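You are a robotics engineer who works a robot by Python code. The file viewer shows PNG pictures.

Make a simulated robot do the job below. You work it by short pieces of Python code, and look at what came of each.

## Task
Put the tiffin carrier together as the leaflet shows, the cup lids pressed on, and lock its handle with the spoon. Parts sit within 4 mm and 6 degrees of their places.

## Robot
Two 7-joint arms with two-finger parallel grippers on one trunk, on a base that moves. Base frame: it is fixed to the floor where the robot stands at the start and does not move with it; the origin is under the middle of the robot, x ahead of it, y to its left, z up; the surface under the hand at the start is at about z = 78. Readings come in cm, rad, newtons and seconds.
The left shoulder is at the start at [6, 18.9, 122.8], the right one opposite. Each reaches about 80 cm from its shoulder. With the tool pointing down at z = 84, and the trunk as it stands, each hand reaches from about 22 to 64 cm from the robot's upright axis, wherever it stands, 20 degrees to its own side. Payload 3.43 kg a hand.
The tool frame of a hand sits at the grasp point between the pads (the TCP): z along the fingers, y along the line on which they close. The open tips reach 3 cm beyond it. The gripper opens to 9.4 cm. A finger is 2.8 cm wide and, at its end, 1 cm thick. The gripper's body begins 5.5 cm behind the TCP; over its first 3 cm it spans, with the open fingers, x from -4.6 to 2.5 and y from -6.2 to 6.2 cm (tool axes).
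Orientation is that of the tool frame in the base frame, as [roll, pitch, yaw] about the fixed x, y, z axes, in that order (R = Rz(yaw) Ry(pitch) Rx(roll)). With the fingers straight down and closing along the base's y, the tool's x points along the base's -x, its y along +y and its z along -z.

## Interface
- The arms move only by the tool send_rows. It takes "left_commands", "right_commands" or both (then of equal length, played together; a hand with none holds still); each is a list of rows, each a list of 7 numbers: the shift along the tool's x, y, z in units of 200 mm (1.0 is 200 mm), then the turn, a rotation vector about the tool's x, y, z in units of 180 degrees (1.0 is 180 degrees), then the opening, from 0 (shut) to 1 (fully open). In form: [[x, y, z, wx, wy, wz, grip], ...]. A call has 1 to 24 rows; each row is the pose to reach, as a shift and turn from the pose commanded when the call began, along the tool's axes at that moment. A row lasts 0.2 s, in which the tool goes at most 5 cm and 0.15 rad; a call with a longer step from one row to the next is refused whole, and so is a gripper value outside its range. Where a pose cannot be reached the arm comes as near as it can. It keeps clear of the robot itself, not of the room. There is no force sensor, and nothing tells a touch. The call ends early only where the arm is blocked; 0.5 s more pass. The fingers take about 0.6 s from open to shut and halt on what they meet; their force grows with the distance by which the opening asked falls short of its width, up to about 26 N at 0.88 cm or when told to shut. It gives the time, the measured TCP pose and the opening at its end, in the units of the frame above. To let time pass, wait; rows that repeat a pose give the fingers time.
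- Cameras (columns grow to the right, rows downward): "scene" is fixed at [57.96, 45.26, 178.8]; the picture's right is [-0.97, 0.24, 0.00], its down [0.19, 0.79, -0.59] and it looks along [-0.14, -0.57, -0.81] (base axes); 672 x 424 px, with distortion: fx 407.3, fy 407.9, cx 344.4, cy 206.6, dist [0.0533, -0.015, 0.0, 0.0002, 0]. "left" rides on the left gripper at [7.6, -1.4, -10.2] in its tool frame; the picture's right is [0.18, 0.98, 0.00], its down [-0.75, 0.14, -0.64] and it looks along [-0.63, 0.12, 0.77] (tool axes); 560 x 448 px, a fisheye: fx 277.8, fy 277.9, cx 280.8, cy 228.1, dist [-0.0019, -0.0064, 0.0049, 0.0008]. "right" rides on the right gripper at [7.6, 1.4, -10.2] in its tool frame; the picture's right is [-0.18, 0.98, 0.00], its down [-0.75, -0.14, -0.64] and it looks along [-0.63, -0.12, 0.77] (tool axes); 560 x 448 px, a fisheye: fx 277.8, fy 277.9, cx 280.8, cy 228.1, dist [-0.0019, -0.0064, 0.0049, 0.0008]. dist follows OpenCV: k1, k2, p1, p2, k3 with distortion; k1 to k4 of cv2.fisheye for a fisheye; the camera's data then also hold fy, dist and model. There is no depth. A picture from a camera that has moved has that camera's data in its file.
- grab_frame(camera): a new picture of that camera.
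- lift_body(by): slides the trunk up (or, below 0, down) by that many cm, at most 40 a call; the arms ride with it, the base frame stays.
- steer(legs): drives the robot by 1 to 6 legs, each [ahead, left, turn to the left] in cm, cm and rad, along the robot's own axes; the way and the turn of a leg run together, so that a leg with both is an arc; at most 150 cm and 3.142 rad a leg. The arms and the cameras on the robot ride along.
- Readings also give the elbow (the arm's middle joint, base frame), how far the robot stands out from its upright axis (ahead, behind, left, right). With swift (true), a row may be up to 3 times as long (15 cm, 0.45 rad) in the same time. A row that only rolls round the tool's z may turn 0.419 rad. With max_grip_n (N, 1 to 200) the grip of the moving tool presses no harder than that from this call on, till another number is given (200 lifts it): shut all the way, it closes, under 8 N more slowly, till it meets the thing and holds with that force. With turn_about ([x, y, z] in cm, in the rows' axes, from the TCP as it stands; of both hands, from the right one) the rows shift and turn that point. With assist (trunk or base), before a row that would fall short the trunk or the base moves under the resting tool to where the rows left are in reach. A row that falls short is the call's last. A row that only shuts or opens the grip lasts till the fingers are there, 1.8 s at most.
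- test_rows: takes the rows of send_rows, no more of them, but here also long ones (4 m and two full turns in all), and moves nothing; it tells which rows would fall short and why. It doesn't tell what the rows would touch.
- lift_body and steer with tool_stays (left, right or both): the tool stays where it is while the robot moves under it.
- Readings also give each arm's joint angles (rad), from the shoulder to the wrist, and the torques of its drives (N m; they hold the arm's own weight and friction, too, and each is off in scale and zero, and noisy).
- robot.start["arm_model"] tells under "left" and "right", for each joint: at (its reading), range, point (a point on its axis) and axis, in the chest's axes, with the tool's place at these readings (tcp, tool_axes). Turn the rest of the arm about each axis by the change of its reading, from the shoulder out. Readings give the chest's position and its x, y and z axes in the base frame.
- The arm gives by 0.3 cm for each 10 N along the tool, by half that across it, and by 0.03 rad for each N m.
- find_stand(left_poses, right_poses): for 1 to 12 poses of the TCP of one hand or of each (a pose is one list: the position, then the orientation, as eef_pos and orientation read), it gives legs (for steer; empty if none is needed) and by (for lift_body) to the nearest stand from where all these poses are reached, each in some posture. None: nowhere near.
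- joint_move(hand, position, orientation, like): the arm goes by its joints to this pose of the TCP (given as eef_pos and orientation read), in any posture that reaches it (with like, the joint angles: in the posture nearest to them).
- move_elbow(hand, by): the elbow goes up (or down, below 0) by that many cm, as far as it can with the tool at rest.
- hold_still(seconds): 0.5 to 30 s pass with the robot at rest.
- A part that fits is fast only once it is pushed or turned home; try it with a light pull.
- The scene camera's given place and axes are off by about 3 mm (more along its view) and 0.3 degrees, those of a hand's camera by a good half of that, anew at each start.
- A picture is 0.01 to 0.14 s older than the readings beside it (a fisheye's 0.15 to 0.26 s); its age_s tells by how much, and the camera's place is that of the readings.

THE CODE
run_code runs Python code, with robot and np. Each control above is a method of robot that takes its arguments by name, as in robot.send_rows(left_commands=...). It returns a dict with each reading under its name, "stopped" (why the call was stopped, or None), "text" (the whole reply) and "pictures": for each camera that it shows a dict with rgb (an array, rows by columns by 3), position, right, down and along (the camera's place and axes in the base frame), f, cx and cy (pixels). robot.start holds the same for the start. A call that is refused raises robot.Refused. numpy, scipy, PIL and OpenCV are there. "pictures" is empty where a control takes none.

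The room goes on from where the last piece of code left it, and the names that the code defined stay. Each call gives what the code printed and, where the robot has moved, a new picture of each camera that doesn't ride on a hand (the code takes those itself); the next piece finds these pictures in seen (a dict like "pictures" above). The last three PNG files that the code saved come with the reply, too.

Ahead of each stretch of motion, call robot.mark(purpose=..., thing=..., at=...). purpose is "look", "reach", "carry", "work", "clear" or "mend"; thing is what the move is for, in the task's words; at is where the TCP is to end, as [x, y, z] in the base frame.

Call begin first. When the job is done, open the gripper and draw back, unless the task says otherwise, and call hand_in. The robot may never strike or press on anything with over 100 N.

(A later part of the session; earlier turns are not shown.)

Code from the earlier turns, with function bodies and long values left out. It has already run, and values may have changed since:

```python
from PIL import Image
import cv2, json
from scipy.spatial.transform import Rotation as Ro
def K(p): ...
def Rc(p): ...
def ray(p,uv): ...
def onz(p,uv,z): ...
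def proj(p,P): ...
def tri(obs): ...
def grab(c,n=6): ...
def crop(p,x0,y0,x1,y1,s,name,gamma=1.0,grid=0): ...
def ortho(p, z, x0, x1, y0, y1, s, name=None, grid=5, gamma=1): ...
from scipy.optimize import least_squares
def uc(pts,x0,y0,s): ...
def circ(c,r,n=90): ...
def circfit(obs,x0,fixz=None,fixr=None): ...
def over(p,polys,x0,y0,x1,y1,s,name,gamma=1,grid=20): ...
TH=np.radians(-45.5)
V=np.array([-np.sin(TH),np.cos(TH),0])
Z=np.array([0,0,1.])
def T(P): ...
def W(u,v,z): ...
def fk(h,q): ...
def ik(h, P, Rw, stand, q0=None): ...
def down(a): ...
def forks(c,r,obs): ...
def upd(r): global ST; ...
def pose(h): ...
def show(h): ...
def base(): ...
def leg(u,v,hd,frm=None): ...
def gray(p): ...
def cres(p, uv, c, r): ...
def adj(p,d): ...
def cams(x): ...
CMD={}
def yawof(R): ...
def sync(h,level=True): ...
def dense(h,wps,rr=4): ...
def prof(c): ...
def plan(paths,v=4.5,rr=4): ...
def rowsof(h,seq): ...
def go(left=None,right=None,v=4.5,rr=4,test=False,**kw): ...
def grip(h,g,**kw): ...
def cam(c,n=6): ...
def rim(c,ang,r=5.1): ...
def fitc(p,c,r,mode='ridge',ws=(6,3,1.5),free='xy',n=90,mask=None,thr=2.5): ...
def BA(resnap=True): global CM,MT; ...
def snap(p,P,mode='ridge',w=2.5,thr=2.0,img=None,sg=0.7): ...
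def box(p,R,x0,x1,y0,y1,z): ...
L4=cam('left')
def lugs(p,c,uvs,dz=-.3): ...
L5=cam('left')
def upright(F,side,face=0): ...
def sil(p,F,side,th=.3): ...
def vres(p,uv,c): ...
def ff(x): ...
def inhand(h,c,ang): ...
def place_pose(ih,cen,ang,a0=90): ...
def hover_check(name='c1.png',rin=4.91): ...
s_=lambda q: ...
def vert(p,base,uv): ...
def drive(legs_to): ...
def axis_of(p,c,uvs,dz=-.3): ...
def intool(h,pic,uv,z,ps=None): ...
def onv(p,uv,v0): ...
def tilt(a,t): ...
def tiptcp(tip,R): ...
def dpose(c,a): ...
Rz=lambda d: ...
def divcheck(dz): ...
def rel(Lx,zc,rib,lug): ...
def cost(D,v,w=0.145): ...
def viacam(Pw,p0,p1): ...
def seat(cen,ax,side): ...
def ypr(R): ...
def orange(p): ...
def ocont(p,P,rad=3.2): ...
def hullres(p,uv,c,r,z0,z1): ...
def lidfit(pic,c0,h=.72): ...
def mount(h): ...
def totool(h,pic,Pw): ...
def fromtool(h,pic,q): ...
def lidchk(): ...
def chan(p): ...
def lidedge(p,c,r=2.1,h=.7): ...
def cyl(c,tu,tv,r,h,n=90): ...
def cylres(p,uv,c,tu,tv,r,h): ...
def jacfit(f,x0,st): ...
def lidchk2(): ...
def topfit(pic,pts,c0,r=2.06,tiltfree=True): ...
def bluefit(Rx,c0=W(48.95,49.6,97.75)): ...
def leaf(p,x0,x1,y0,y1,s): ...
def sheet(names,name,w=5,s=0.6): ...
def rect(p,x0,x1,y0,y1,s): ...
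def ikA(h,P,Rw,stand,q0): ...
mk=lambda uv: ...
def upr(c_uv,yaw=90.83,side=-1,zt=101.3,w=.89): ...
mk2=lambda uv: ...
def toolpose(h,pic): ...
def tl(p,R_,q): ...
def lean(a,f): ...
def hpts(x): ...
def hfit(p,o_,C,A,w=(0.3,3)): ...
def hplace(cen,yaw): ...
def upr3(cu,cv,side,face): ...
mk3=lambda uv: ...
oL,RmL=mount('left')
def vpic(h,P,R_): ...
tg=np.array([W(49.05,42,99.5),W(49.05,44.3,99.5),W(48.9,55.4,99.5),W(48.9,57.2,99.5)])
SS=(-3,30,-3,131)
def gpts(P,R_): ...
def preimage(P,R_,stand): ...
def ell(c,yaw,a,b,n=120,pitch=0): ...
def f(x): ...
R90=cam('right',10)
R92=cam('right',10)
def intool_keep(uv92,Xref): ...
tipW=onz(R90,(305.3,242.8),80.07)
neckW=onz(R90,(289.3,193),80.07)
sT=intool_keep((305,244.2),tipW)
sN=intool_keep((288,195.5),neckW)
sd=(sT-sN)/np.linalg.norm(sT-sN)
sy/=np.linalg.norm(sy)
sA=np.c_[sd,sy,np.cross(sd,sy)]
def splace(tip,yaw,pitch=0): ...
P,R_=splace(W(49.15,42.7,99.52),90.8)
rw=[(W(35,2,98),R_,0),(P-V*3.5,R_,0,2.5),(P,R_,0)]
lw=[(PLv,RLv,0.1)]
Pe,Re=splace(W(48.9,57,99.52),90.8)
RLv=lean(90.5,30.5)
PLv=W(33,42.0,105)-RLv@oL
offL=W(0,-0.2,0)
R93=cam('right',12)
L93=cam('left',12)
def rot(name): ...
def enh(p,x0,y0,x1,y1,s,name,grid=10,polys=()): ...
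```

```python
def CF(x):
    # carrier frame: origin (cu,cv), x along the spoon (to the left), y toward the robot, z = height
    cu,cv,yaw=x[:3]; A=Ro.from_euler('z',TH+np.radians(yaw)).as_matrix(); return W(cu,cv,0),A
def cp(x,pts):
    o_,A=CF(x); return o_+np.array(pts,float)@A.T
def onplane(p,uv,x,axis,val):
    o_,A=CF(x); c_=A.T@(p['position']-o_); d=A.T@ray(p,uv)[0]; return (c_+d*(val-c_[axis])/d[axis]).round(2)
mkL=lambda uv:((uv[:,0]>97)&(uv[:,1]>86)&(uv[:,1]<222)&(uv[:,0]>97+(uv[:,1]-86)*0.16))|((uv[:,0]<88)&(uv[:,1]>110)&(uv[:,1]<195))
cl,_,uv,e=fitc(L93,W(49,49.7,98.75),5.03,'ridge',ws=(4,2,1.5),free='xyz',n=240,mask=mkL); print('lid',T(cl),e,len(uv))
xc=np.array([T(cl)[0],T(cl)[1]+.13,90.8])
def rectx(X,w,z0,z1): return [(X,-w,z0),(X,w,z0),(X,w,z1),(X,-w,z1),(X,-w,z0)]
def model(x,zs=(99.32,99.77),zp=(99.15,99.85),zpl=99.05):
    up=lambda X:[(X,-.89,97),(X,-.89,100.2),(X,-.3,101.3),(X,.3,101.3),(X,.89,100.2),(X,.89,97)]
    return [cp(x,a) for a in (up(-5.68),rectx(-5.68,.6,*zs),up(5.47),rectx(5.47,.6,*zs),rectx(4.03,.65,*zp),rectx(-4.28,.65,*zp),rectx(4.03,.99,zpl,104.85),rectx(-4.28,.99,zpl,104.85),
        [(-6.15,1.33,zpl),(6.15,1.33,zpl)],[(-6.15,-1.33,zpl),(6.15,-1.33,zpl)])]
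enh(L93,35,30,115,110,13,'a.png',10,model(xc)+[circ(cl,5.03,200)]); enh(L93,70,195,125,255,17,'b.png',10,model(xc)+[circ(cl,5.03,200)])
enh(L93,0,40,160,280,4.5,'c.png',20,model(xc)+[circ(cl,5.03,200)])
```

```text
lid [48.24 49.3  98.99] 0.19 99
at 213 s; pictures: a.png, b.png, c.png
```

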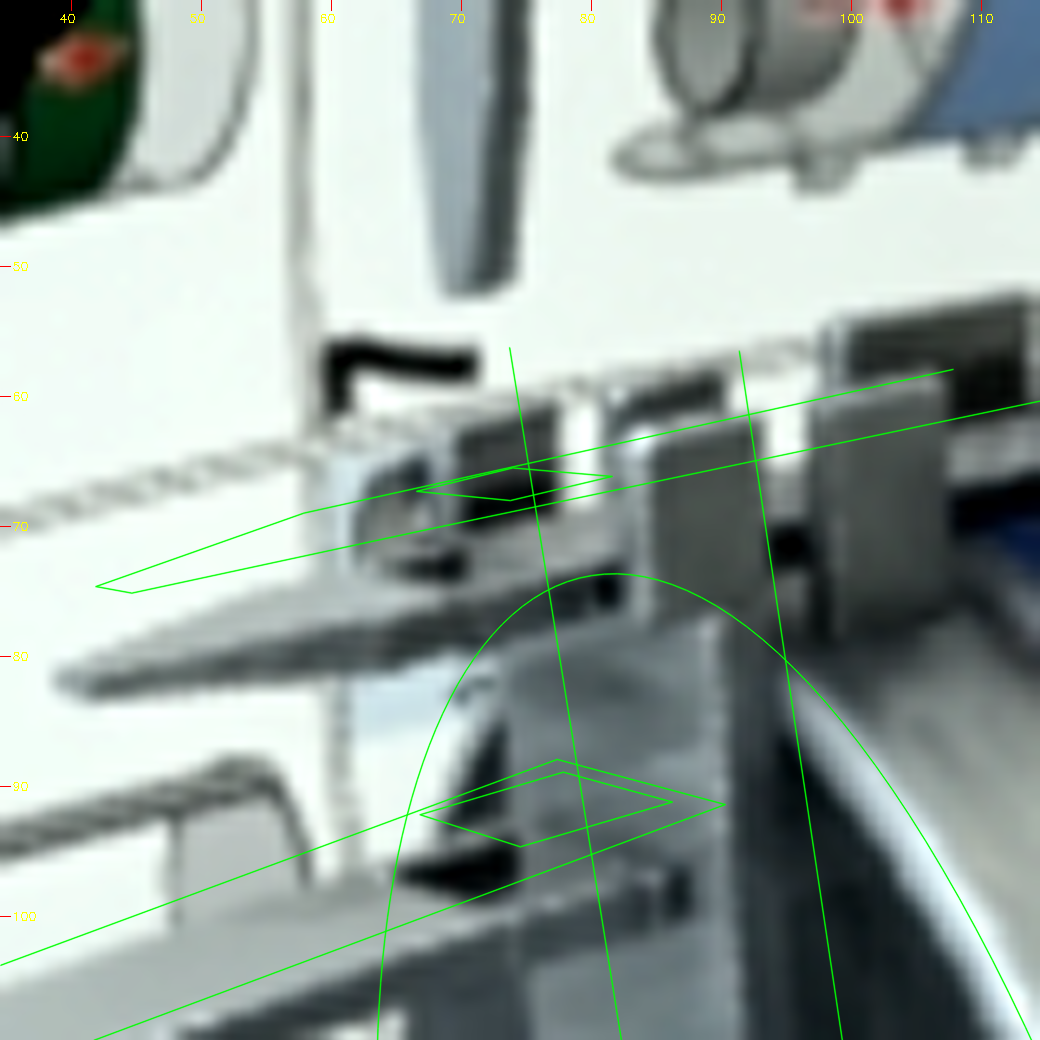

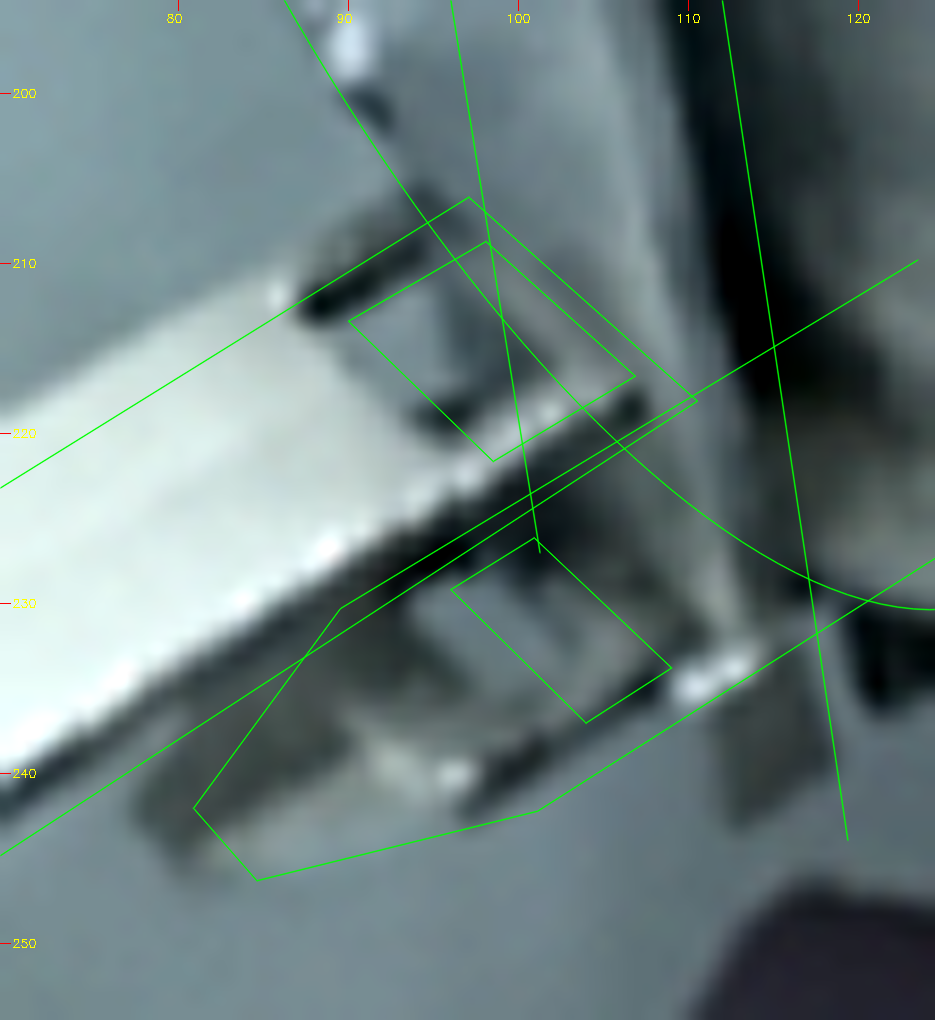

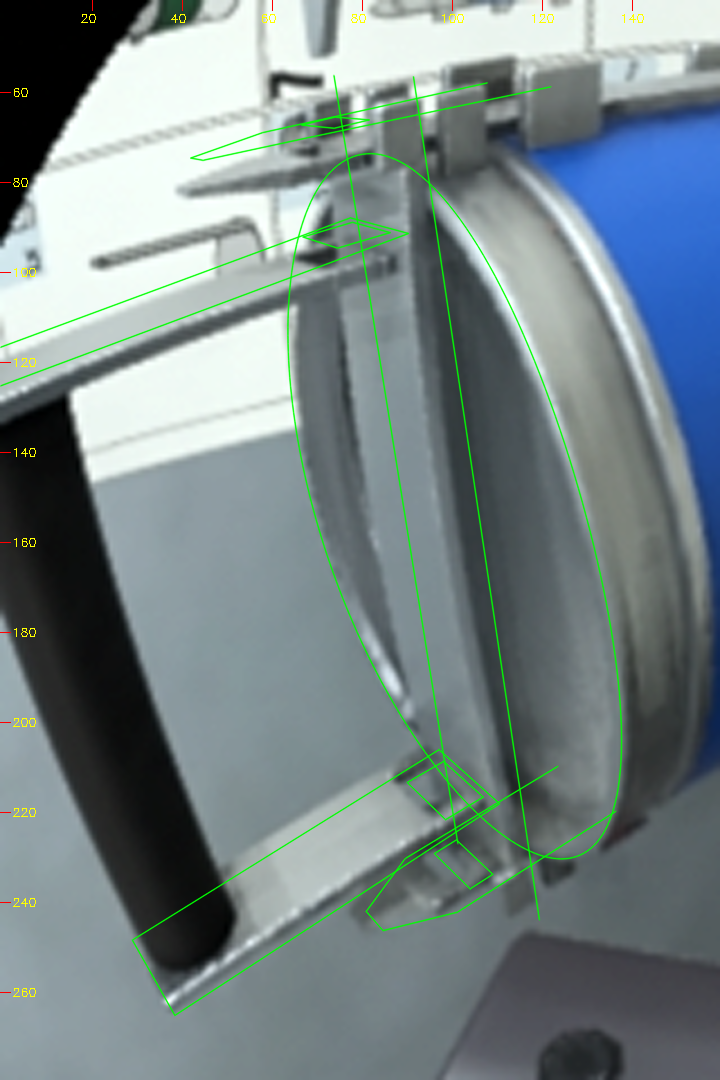

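```python
def cor(zpl): return [((-5.68,-.3,101.3),(39,81.2)),((-5.68,.3,101.3),(42,81.5)),((-5.68,-.89,100.2),(54,75.3)),((5.47,-.3,101.3),(77.5,241.8)),((5.47,.3,101.3),(81,245.5)),((5.47,.89,100.2),(96.5,240.5)),
 ((4.03,.99,104.85),(37,262.5)),((4.03,.99,zpl),(106.5,216.8)),((-4.28,.99,zpl),(87,96)),((4.03,-.99,zpl),(94.3,205.2)),((-6.15,1.33,zpl),(85,62.7))]
def f(x):
    return np.r_[np.concatenate([proj(L93,cp(x,[a])+Z*x[3])[0]-uv for a,uv in cor(x[4])]),(x[2]-90.8)/0.5]
s=least_squares(f,[49,49.85,90.8,0,99.1],diff_step=None); print(s.x.round(2),s.fun.round(1)); xc=s.x[:3]; dzL=s.x[3]; zpl=s.x[4]
M=[m+Z*dzL for m in model(xc,zpl=zpl)]
enh(L93,35,30,115,110,13,'a.png',10,M); enh(L93,70,195,125,255,17,'b.png',10,M)
print('left post slot',[onplane(L93,uv,xc,0,4.03)-[0,0,dzL] for uv in ((87.3,213.2),(95.3,221.2),(102.5,216))])
print('plate near top edge',[onplane(L93,uv,xc,1,1.33)-[0,0,dzL] for uv in ((89.5,80),(91,105),(108,205),(112.5,230))])
for y in (0.47,0.2): print('spoon side',y,[onplane(L93,uv,xc,1,y)-[0,0,dzL] for uv in ((72,42),(74.8,42),(71.8,5),(74.7,5))])
print('tip',onplane(L93,(70.5,52),xc,1,-0.25)-[0,0,dzL])
```

```text
[49.04 49.82 91.    0.01 98.98] [-0.2 -0.3 -0.7  0.1  0.1 -0.2  0.2 -1.   0.2 -0.6  0.5  0.4 -0.5  0.1
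  0.2  0.3 -1.   0.2 -0.3  0.5  1.4  0.4  0.4]
left post slot [array([ 4.03      , -0.58      , 99.79572057]), array([ 4.03      ,  0.73      , 99.80572057]), array([ 4.03      ,  0.64      , 99.13572057])]
plate near top edge [array([-5.19      ,  1.33      , 98.83572057]), array([-3.78      ,  1.33      , 98.85572057]), array([ 2.95      ,  1.33      , 98.79572057]), array([ 5.02      ,  1.33      , 98.93572057])]
spoon side 0.47 [array([-7.4       ,  0.47      , 99.46572057]), array([-7.37      ,  0.47      , 99.30572057]), array([-9.43      ,  0.47      , 99.51572057]), array([-9.41      ,  0.47      , 99.34572057])]
spoon side 0.2 [array([-7.4       ,  0.2       , 99.37572057]), array([-7.37      ,  0.2       , 99.20572057]), array([-9.45      ,  0.2       , 99.41572057]), array([-9.44      ,  0.2       , 99.25572057])]
tip [-6.83       -0.25       99.31572057]
at 213 s; pictures: a.png, b.png
```

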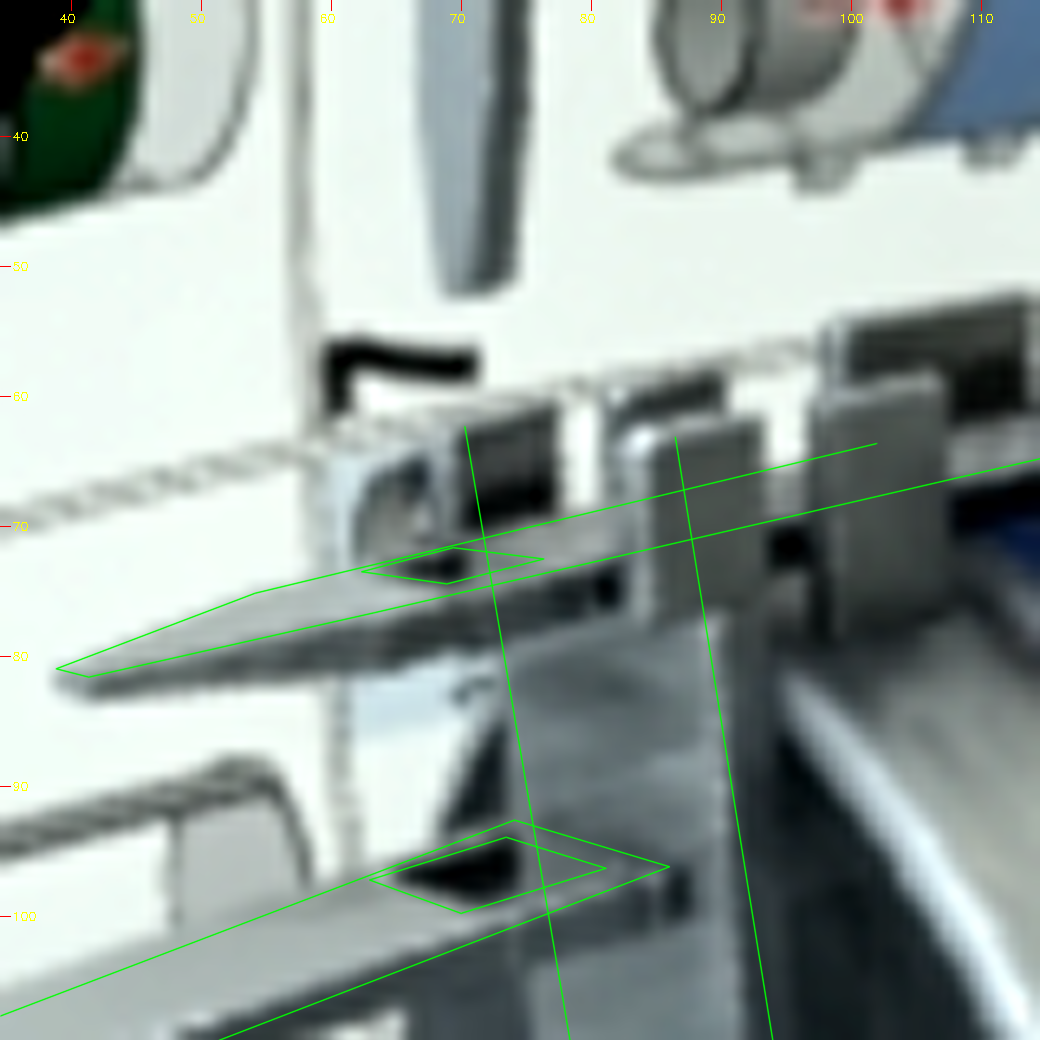

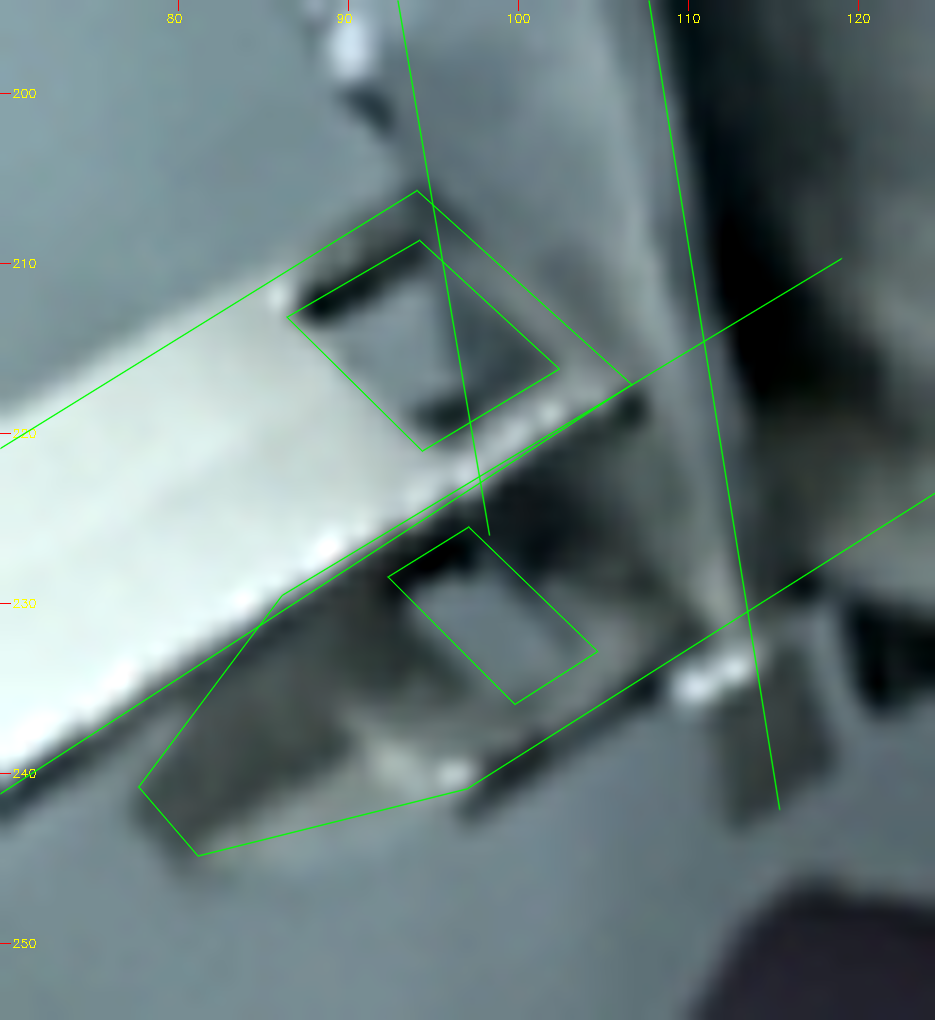

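```python
def edges(p,y,x0,x1):
    g=p['rgb'][y,x0:x1].astype(float).mean(1); return g.round().astype(int)
print(np.arange(297,314))
for y in range(238,256): print(y,edges(R93,y,297,314))
a=[onplane(R93,uv,xc,0,-5.68) for uv in ((299.6,252),(300,254.5),(305.5,263),(302.2,249.3),(307,248.8),(311,248.2),(307.5,244.5))]; print(a)
print([onplane(R93,uv,xc,0,-6.85) for uv in ((304.3,243.8),)], [onplane(R93,uv,xc,0,-7.5) for uv in ((299.3,240),(308.7,240))])
o_,A=CF(xc); print('in-hand model tip',(A.T@(fromtool('right',R93,sT)-o_)).round(2),'neck',(A.T@(fromtool('right',R93,sN)-o_)).round(2))
enh(R93,270,200,325,268,15,'a.png',5,model(xc,zpl=zpl)[:2]+[fromtool('right',R93,sT)[None]])
```

```text
[297 298 299 300 301 302 303 304 305 306 307 308 309 310 311 312 313]
238 [ 63  66  67  68  70  71  72  71  72  72  71  78 111 107  72  50  53]
239 [ 58  60  65  68  70  71  71  71  72  72  71  76 107 108  81  51  52]
240 [ 55  56  65  68  69  71  72  72  72  71  70  73  99 110  95  53  50]
241 [ 57  63  66  66  67  70  71  71  70  69  68  69  92 111 106  56  49]
242 [ 59  71  67  65  66  68  70  70  69  69  70  74 104 125 113  58  48]
243 [ 55  64  65  65  66  68  68  70  69  79  95 103 121 130 112  56  47]
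244 [ 46  51  62  67  77  84  81  81  70  79 106 115 117 114  95  52  48]
245 [ 43  48  62  78 102 119 115 108  70  47  54  57  67  69  60  44  48]
246 [ 48  53  65  78  93 109 117  85  57  47  50  48  52  53  49  42  45]
247 [50 55 66 79 84 87 89 62 53 54 54 52 52 52 50 43 43]
248 [49 53 65 82 84 75 59 53 58 65 70 73 79 87 83 59 45]
249 [ 49  51  62  85  94  85  68  70  80  93 104 116 131 144 135  91  52]
250 [ 45  47  58  88 104 113 118 122 127 133 138 143 152 159 150 111  59]
251 [ 46  47  56  91 113 125 135 138 141 144 148 152 156 161 154 124  64]
252 [ 45  45  54  93 118 130 140 143 143 144 150 152 152 155 153 128  65]
253 [ 40  39  49  94 121 135 142 145 140 142 150 150 148 151 151 129  65]
254 [ 42  41  50  94 127 141 136 135 135 138 144 149 153 158 158 140  69]
255 [ 48  47  49  72 111 136 135 132 133 136 141 144 151 157 160 150  73]
[array([-5.68, -0.96, 99.86]), array([ -5.68,  -0.95, 100.15]), array([ -5.68,  -0.46, 101.16]), array([-5.68, -0.64, 99.61]), array([-5.68, -0.11, 99.62]), array([-5.68,  0.34, 99.62]), array([-5.68,  0.01, 99.15])]
[array([-6.85, -0.27, 99.29])] [array([-7.5 , -0.69, 98.96]), array([-7.5 ,  0.28, 99.11])]
in-hand model tip [-7.32 -0.17 99.45] neck [-20.75  -0.03  99.49]
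at 213 s; pictures: a.png
```

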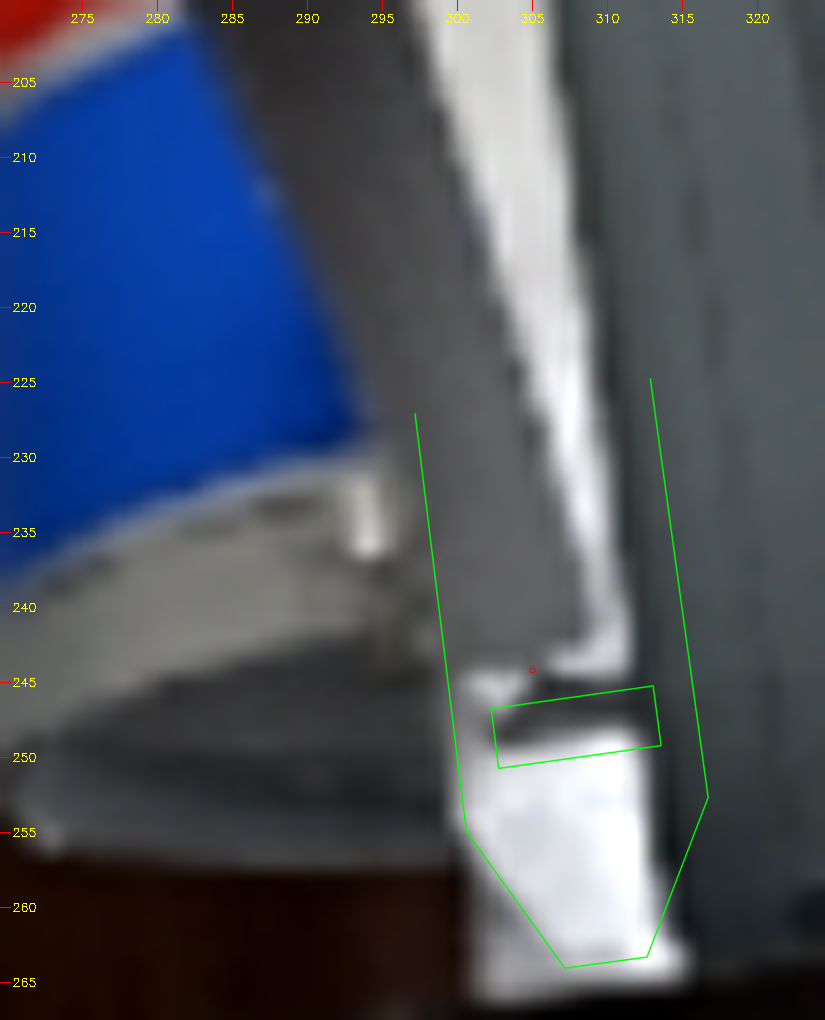

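```python
sT2=sT+sd*0.4
def nudge(dx,dy,dz,pitch=0,yaw=0,v=0.6):
    o_,A=CF(xc); P,R_=CMD['right']; tip=P+R_@sT2
    dR=Ro.from_rotvec(np.radians(yaw)*Z).as_matrix()@Ro.from_rotvec(-np.radians(pitch)*A[:,1]).as_matrix()
    R2=dR@R_; return go(right=[(tip+A@np.array([dx,dy,dz])-R2@sT2,R2,0)],v=v)
def carfit(p,ref=L93):
    # image shift of the carrier against the reference picture, at its right and left ends
    out=[]
    for (x0,y0,x1,y1) in ((30,78,62,125),(78,232,122,250),(120,60,220,200)):
        a=ref['rgb'][y0:y1,x0:x1].mean(2).astype(np.float32); b=p['rgb'].mean(2).astype(np.float32)
        Wm=np.array([[1,0,x0],[0,1,y0]],np.float32)
        try: _,Wm=cv2.findTransformECC(a,b,Wm,cv2.MOTION_TRANSLATION,(3,100,1e-5),None,1); out.append((Wm[:,2]-[x0,y0]).round(2).tolist())
        except cv2.error: out.append(None)
    return out
r=nudge(0.7,0.18,0.19,0.4,0.45)
R94=cam('right',12); L94=cam('left',12); print(carfit(L94))
enh(L94,35,30,115,110,13,'a.png',10,M[1:2]+M[5:6]); enh(R94,290,230,320,268,26,'c.png',5)
```

```text
right uvz [ 49.34  26.88 101.46] a 90.89 z-axis [-0.008  0.565 -0.825] gap 2.62 q [-0.154, 0.901, 0.632, 0.958, 0.881, 0.817, -2.168]
   meas-cmd [-0.02 -0.17 -0.07] [ 0.0002 -0.0005 -0.004 ]
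[[0.29, 0.06], [0.59, 0.32], [0.56, -0.19]]
at 214 s; pictures: scene, a.png, c.png
```

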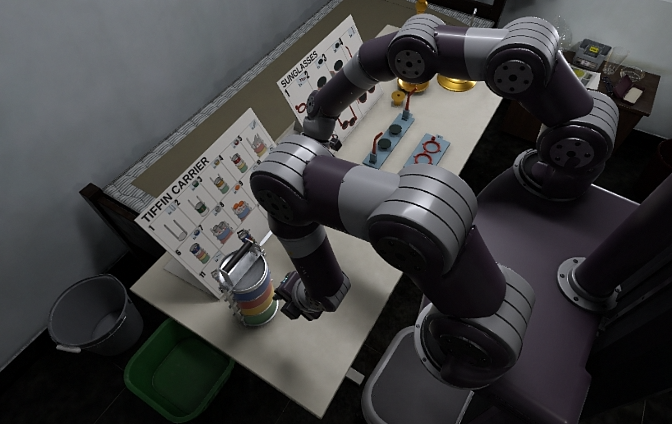

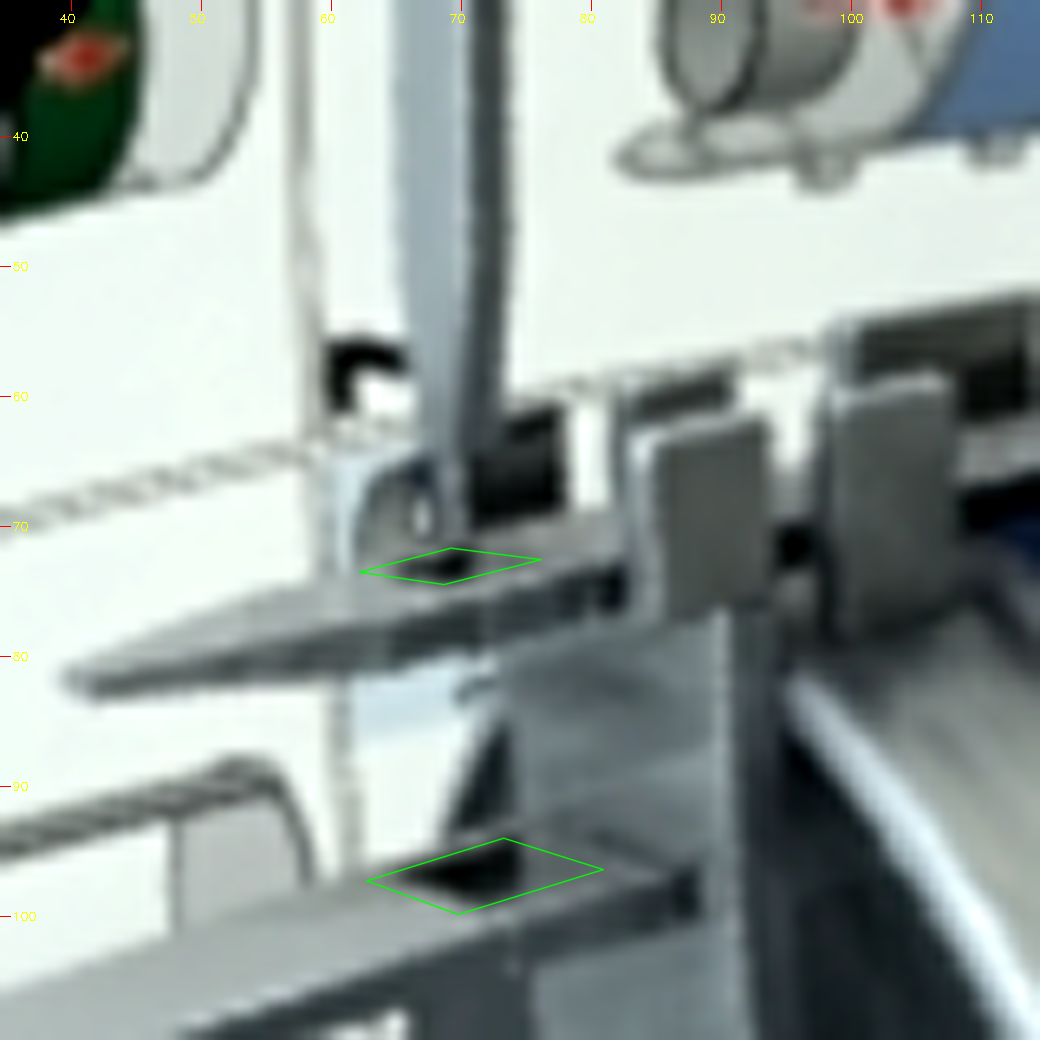

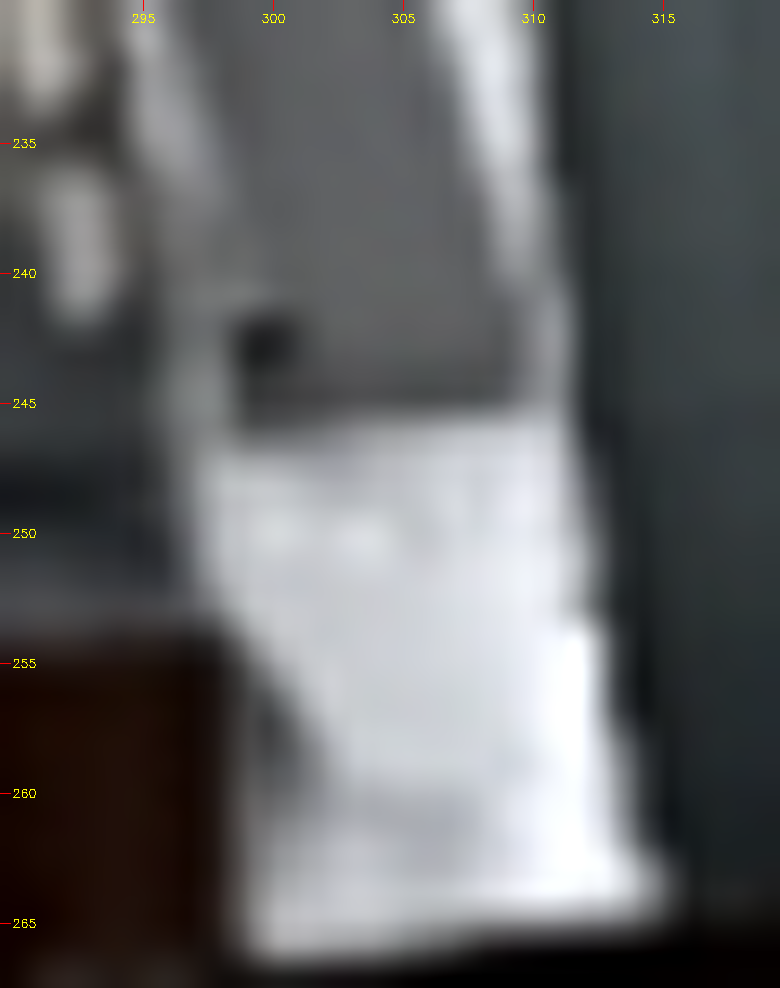

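```python
robot.mark(purpose='work',thing='spoon',at=W(49.15,40.6,101.5).tolist())
r=nudge(2.8,0,0,v=0.7)
R95=cam('right',12); L95=cam('left',12); print(carfit(L95))
enh(L95,35,30,125,140,9.5,'a.png',10); enh(R95,280,215,325,268,18,'c.png',5)
```

```text
right uvz [ 49.27  29.83 101.61] a 90.84 z-axis [-0.008  0.563 -0.826] gap 2.62 q [-0.215, 0.916, 0.618, 0.941, 0.895, 0.798, -2.119]
   meas-cmd [-0.04 -0.02  0.08] [-0.0018 -0.0006 -0.005 ]
[[0.18, -0.2], [0.49, 0.12], [0.57, -0.4]]
at 216 s; pictures: scene, a.png, c.png
```

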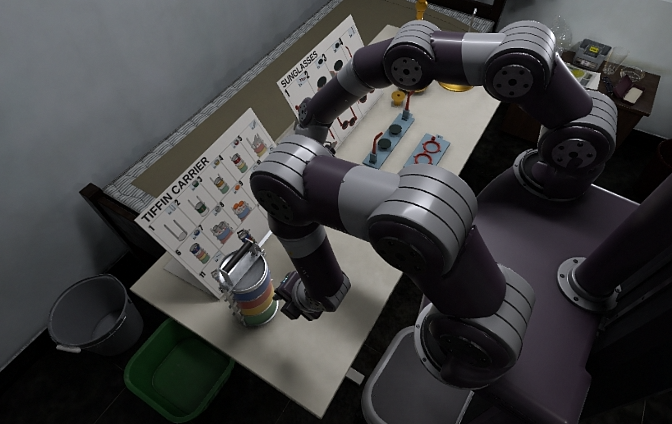

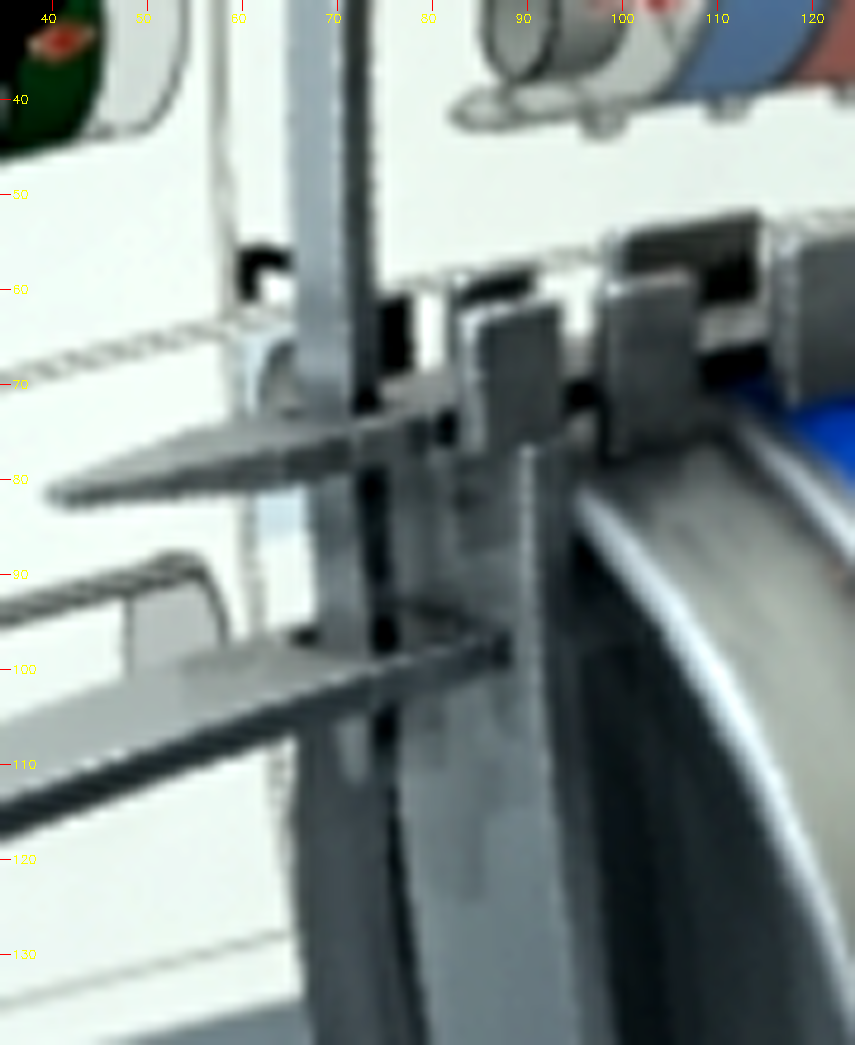

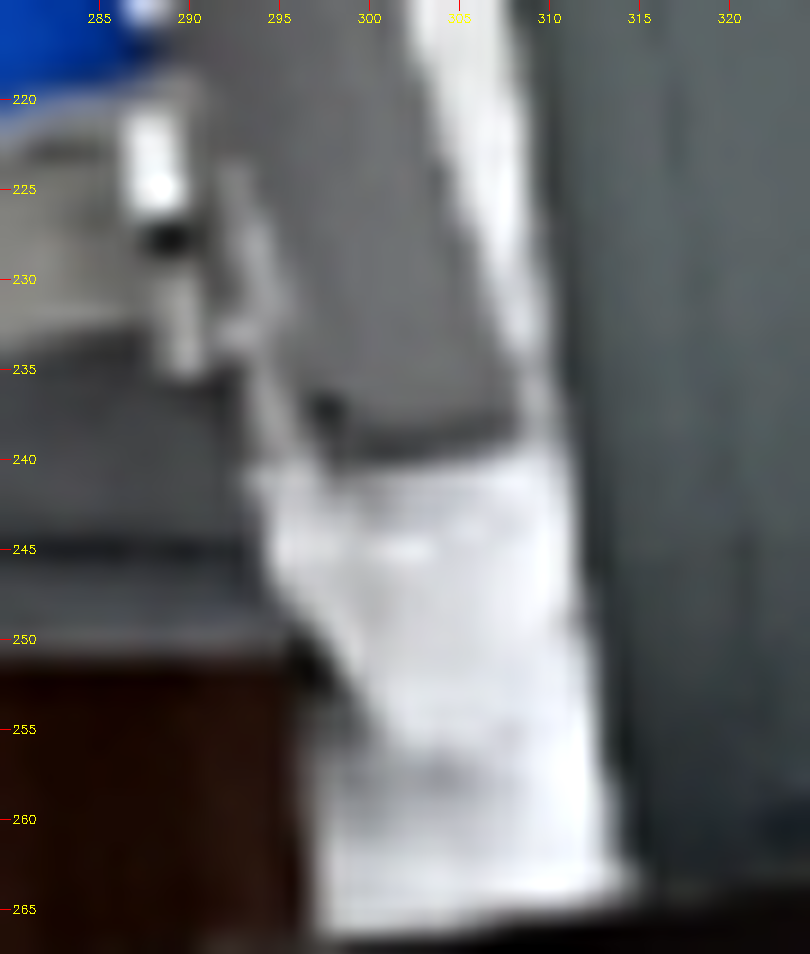

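```python
from scipy.ndimage import gaussian_filter1d
def spoonline(p,ys,sh=(0.4,0),yy=0.47,z0=99.53):
    g=p['rgb'].astype(float).mean(2); out=[]
    Xs=np.linspace(-11,8,400); ref=proj(L93,cp(xc,np.c_[Xs,Xs*0+yy,Xs*0+z0+dzL]))
    for y in ys:
        x0=np.interp(y,ref[:,1],ref[:,0])+sh[0]; xi=np.arange(int(x0)-4,int(x0)+6); row=g[y-1:y+2,xi].mean(0)
        k=np.argmin(row[1:-1])+1; d=(row[k-1]-row[k+1])/(2*(row[k-1]-2*row[k]+row[k+1])+1e-9); xm=xi[k]+d
        q=onplane(L93,(xm-sh[0],y-sh[1]),xc,1,yy); out.append((y,round(float(xm),1),float(q[0]),round(float(q[2]-dzL),2)))
    return out
for t in spoonline(L95,[4,12,20,30,40,50,56,84,88,92,108]): print(t)
print(spoonline(L94,[4,20,40,50]),spoonline(L93,[4,20,40],z0=99.33))
print('tip',onplane(L93,(73,112.5),xc,1,0))
```

```text
(4, 72.8, -9.48, 99.49)
(12, 72.4, -9.04, 99.49)
(20, 72.0, -8.61, 99.5)
(30, 72.0, -8.06, 99.49)
(40, 72.0, -7.52, 99.5)
(50, 72.1, -6.97, 99.5)
(56, 72.3, -6.64, 99.5)
(84, 73.8, -5.06, 99.5)
(88, 74.2, -4.83, 99.49)
(92, 74.6, -4.6, 99.49)
(108, 75.0, -3.69, 99.56)
[(4, 73.0, -9.48, 99.48), (20, 72.1, -8.61, 99.49), (40, 72.1, -7.51, 99.49), (50, 72.2, -6.97, 99.49)] [(4, 74.2, -9.47, 99.41), (20, 73.9, -8.59, 99.39), (40, 73.3, -7.5, 99.42)]
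tip [-3.34  0.   99.55]
at 216 s; pictures: none, as the robot has not moved
```

```python
r=nudge(6.6,0,0.02,v=1.4)
R96=cam('right',12); L96=cam('left',12); print(carfit(L96))
for t in spoonline(L96,[4,20,40,56,84,92,112,125,140,155,170,185,195]): print(t)
enh(L96,55,100,125,255,7,'a.png',10,M[3:5]); enh(R96,270,195,325,268,14,'c.png',5); enh(L96,70,180,125,250,15,'b.png',10)
```

```text
right uvz [ 49.24  36.51 101.69] a 90.84 z-axis [-0.008  0.563 -0.826] gap 2.62 q [-0.347, 0.976, 0.569, 0.885, 0.909, 0.757, -1.993]
   meas-cmd [0.05 0.07 0.14] [-0.0018 -0.0006 -0.005 ]
[[0.03, -0.69], [0.25, -0.21], [0.63, -0.81]]
(4, 71.7, -9.48, 99.55)
(20, 71.3, -8.61, 99.54)
(40, 71.1, -7.52, 99.55)
(56, 71.6, -6.64, 99.54)
(84, 73.2, -5.07, 99.54)
(92, 74.3, -4.61, 99.51)
(112, 76.1, -3.44, 99.53)
(125, 77.9, -2.65, 99.52)
(140, 80.3, -1.7, 99.51)
(155, 82.5, -0.73, 99.54)
(170, 77.5, 0.06, 100.07)
(185, 93.4, 1.55, 99.21)
(195, 94.2, 2.27, 99.32)
at 217 s; pictures: scene, a.png, c.png, b.png
```

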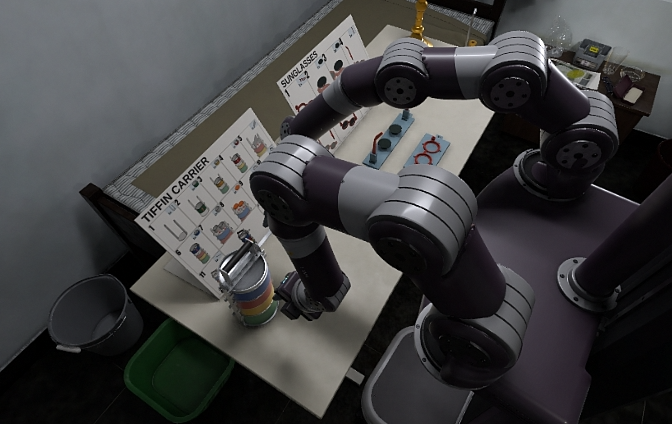

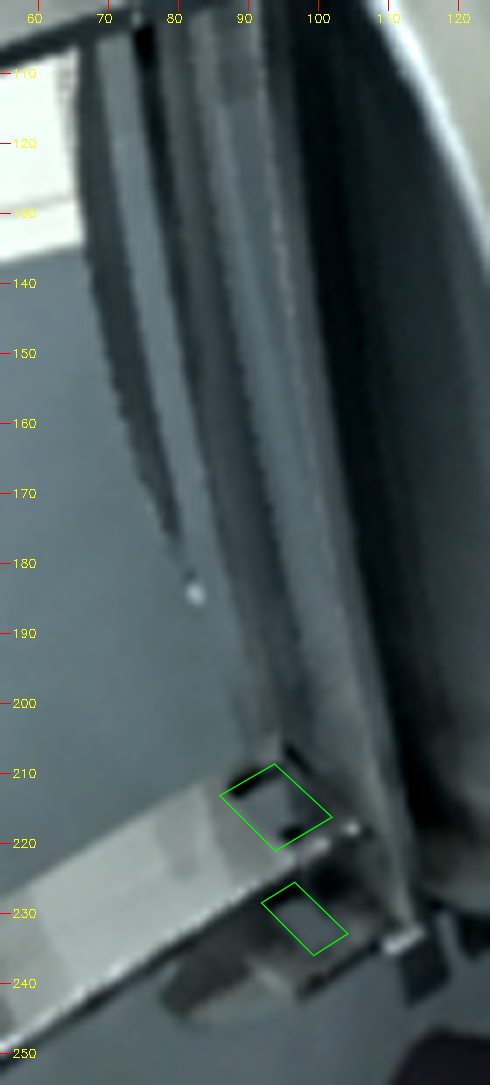

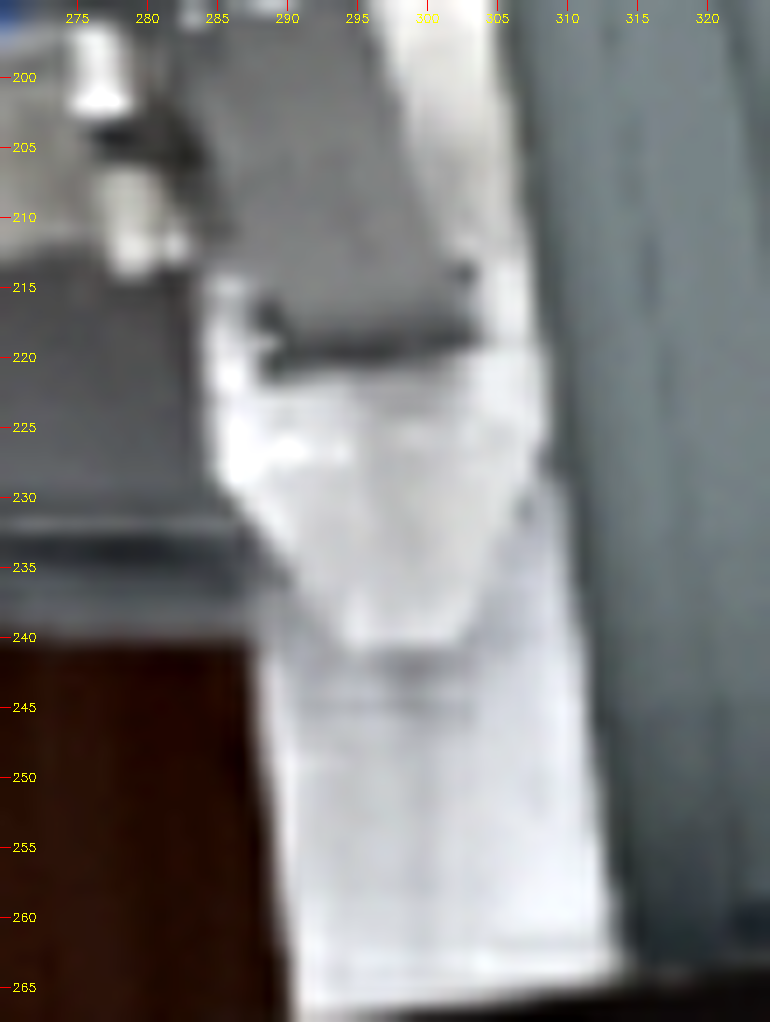

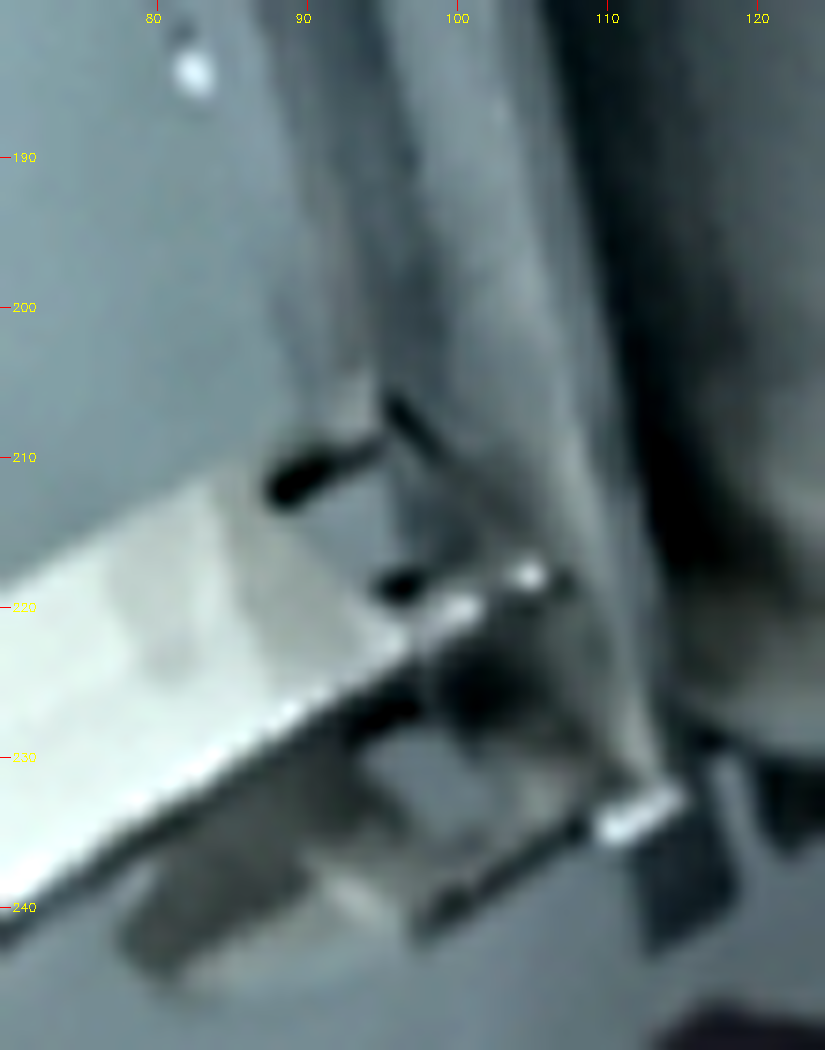

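```python
Xs=np.linspace(-3,5.5,30)
ln=[cp(xc,np.c_[Xs,Xs*0+y_,Xs*0+z_+dzL]) for y_,z_ in ((.47,99.615),(.47,99.445),(-.47,99.615))]
q=dict(L96); q.update({k:L93[k] for k in ('position','right','down','along')})
enh(q,70,150,115,240,12,'a.png',10,ln+M[3:5])
d=L96['rgb'].astype(float)-L95['rgb'].astype(float); q2=dict(q); q2['rgb']=np.clip(128+4*d,0,255).astype(np.uint8)
over(q2,[],70,150,115,240,12,'b.png',1,10)
print([onplane(L93,uv,xc,1,.47) for uv in ((88.5,188),(90.2,197),(91.3,203))])
```

```text
[array([ 1.6 ,  0.47, 99.59]), array([ 2.27,  0.47, 99.62]), array([ 2.73,  0.47, 99.66])]
at 217 s; pictures: a.png, b.png
```

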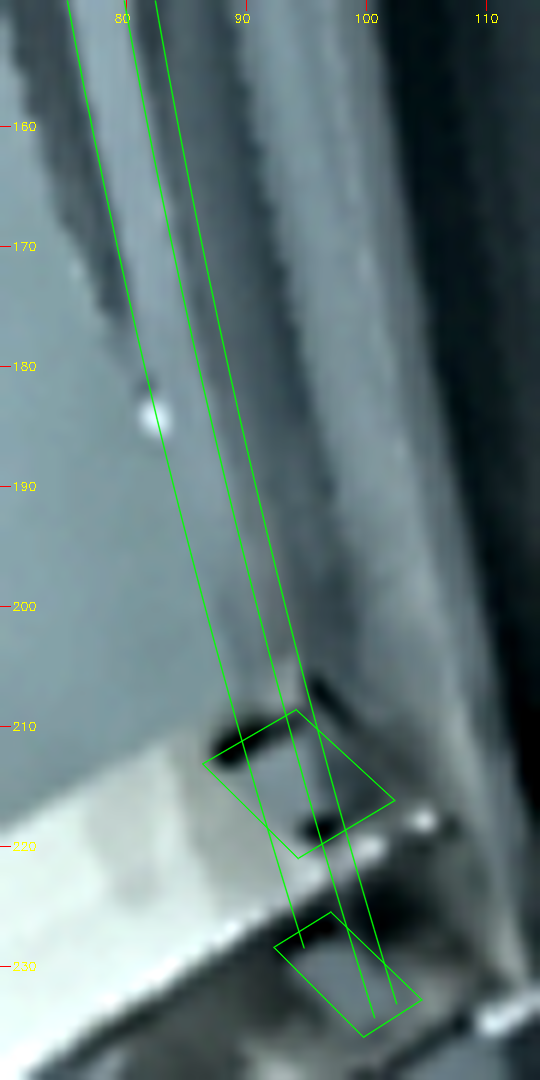

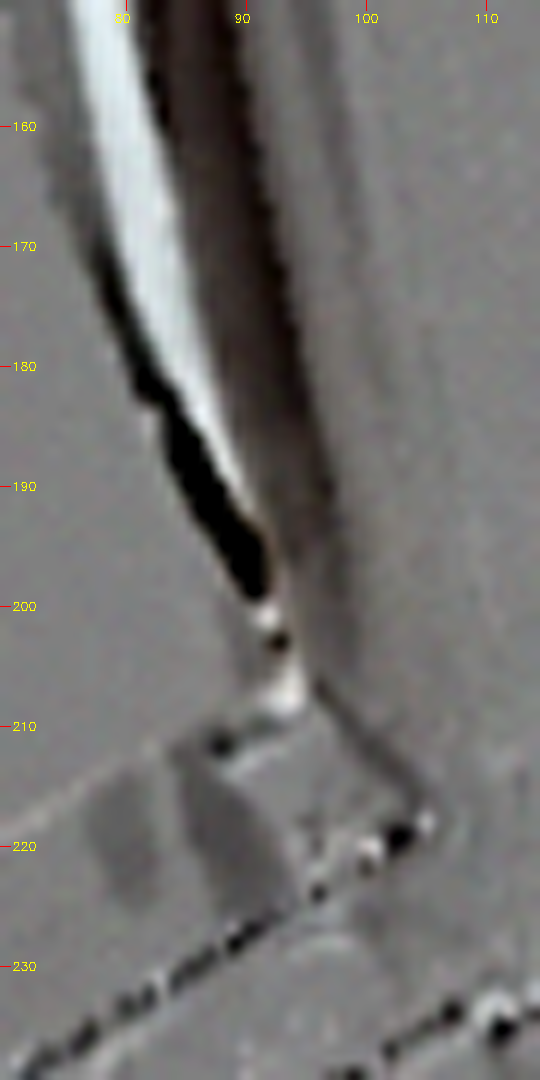

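```python
ims=[rect(p,25,40,-0.5,8.5,70) for p in (L5,L4)]
im=np.vstack(ims).copy()
for x in range(0,im.shape[1],50): cv2.line(im,(x,0),(x,10),(255,0,0),1); cv2.putText(im,str(x),(x-12,24),0,0.4,(255,0,0),1)
Image.fromarray(im).save('a.png')
```

```text
at 217 s; pictures: a.png
```

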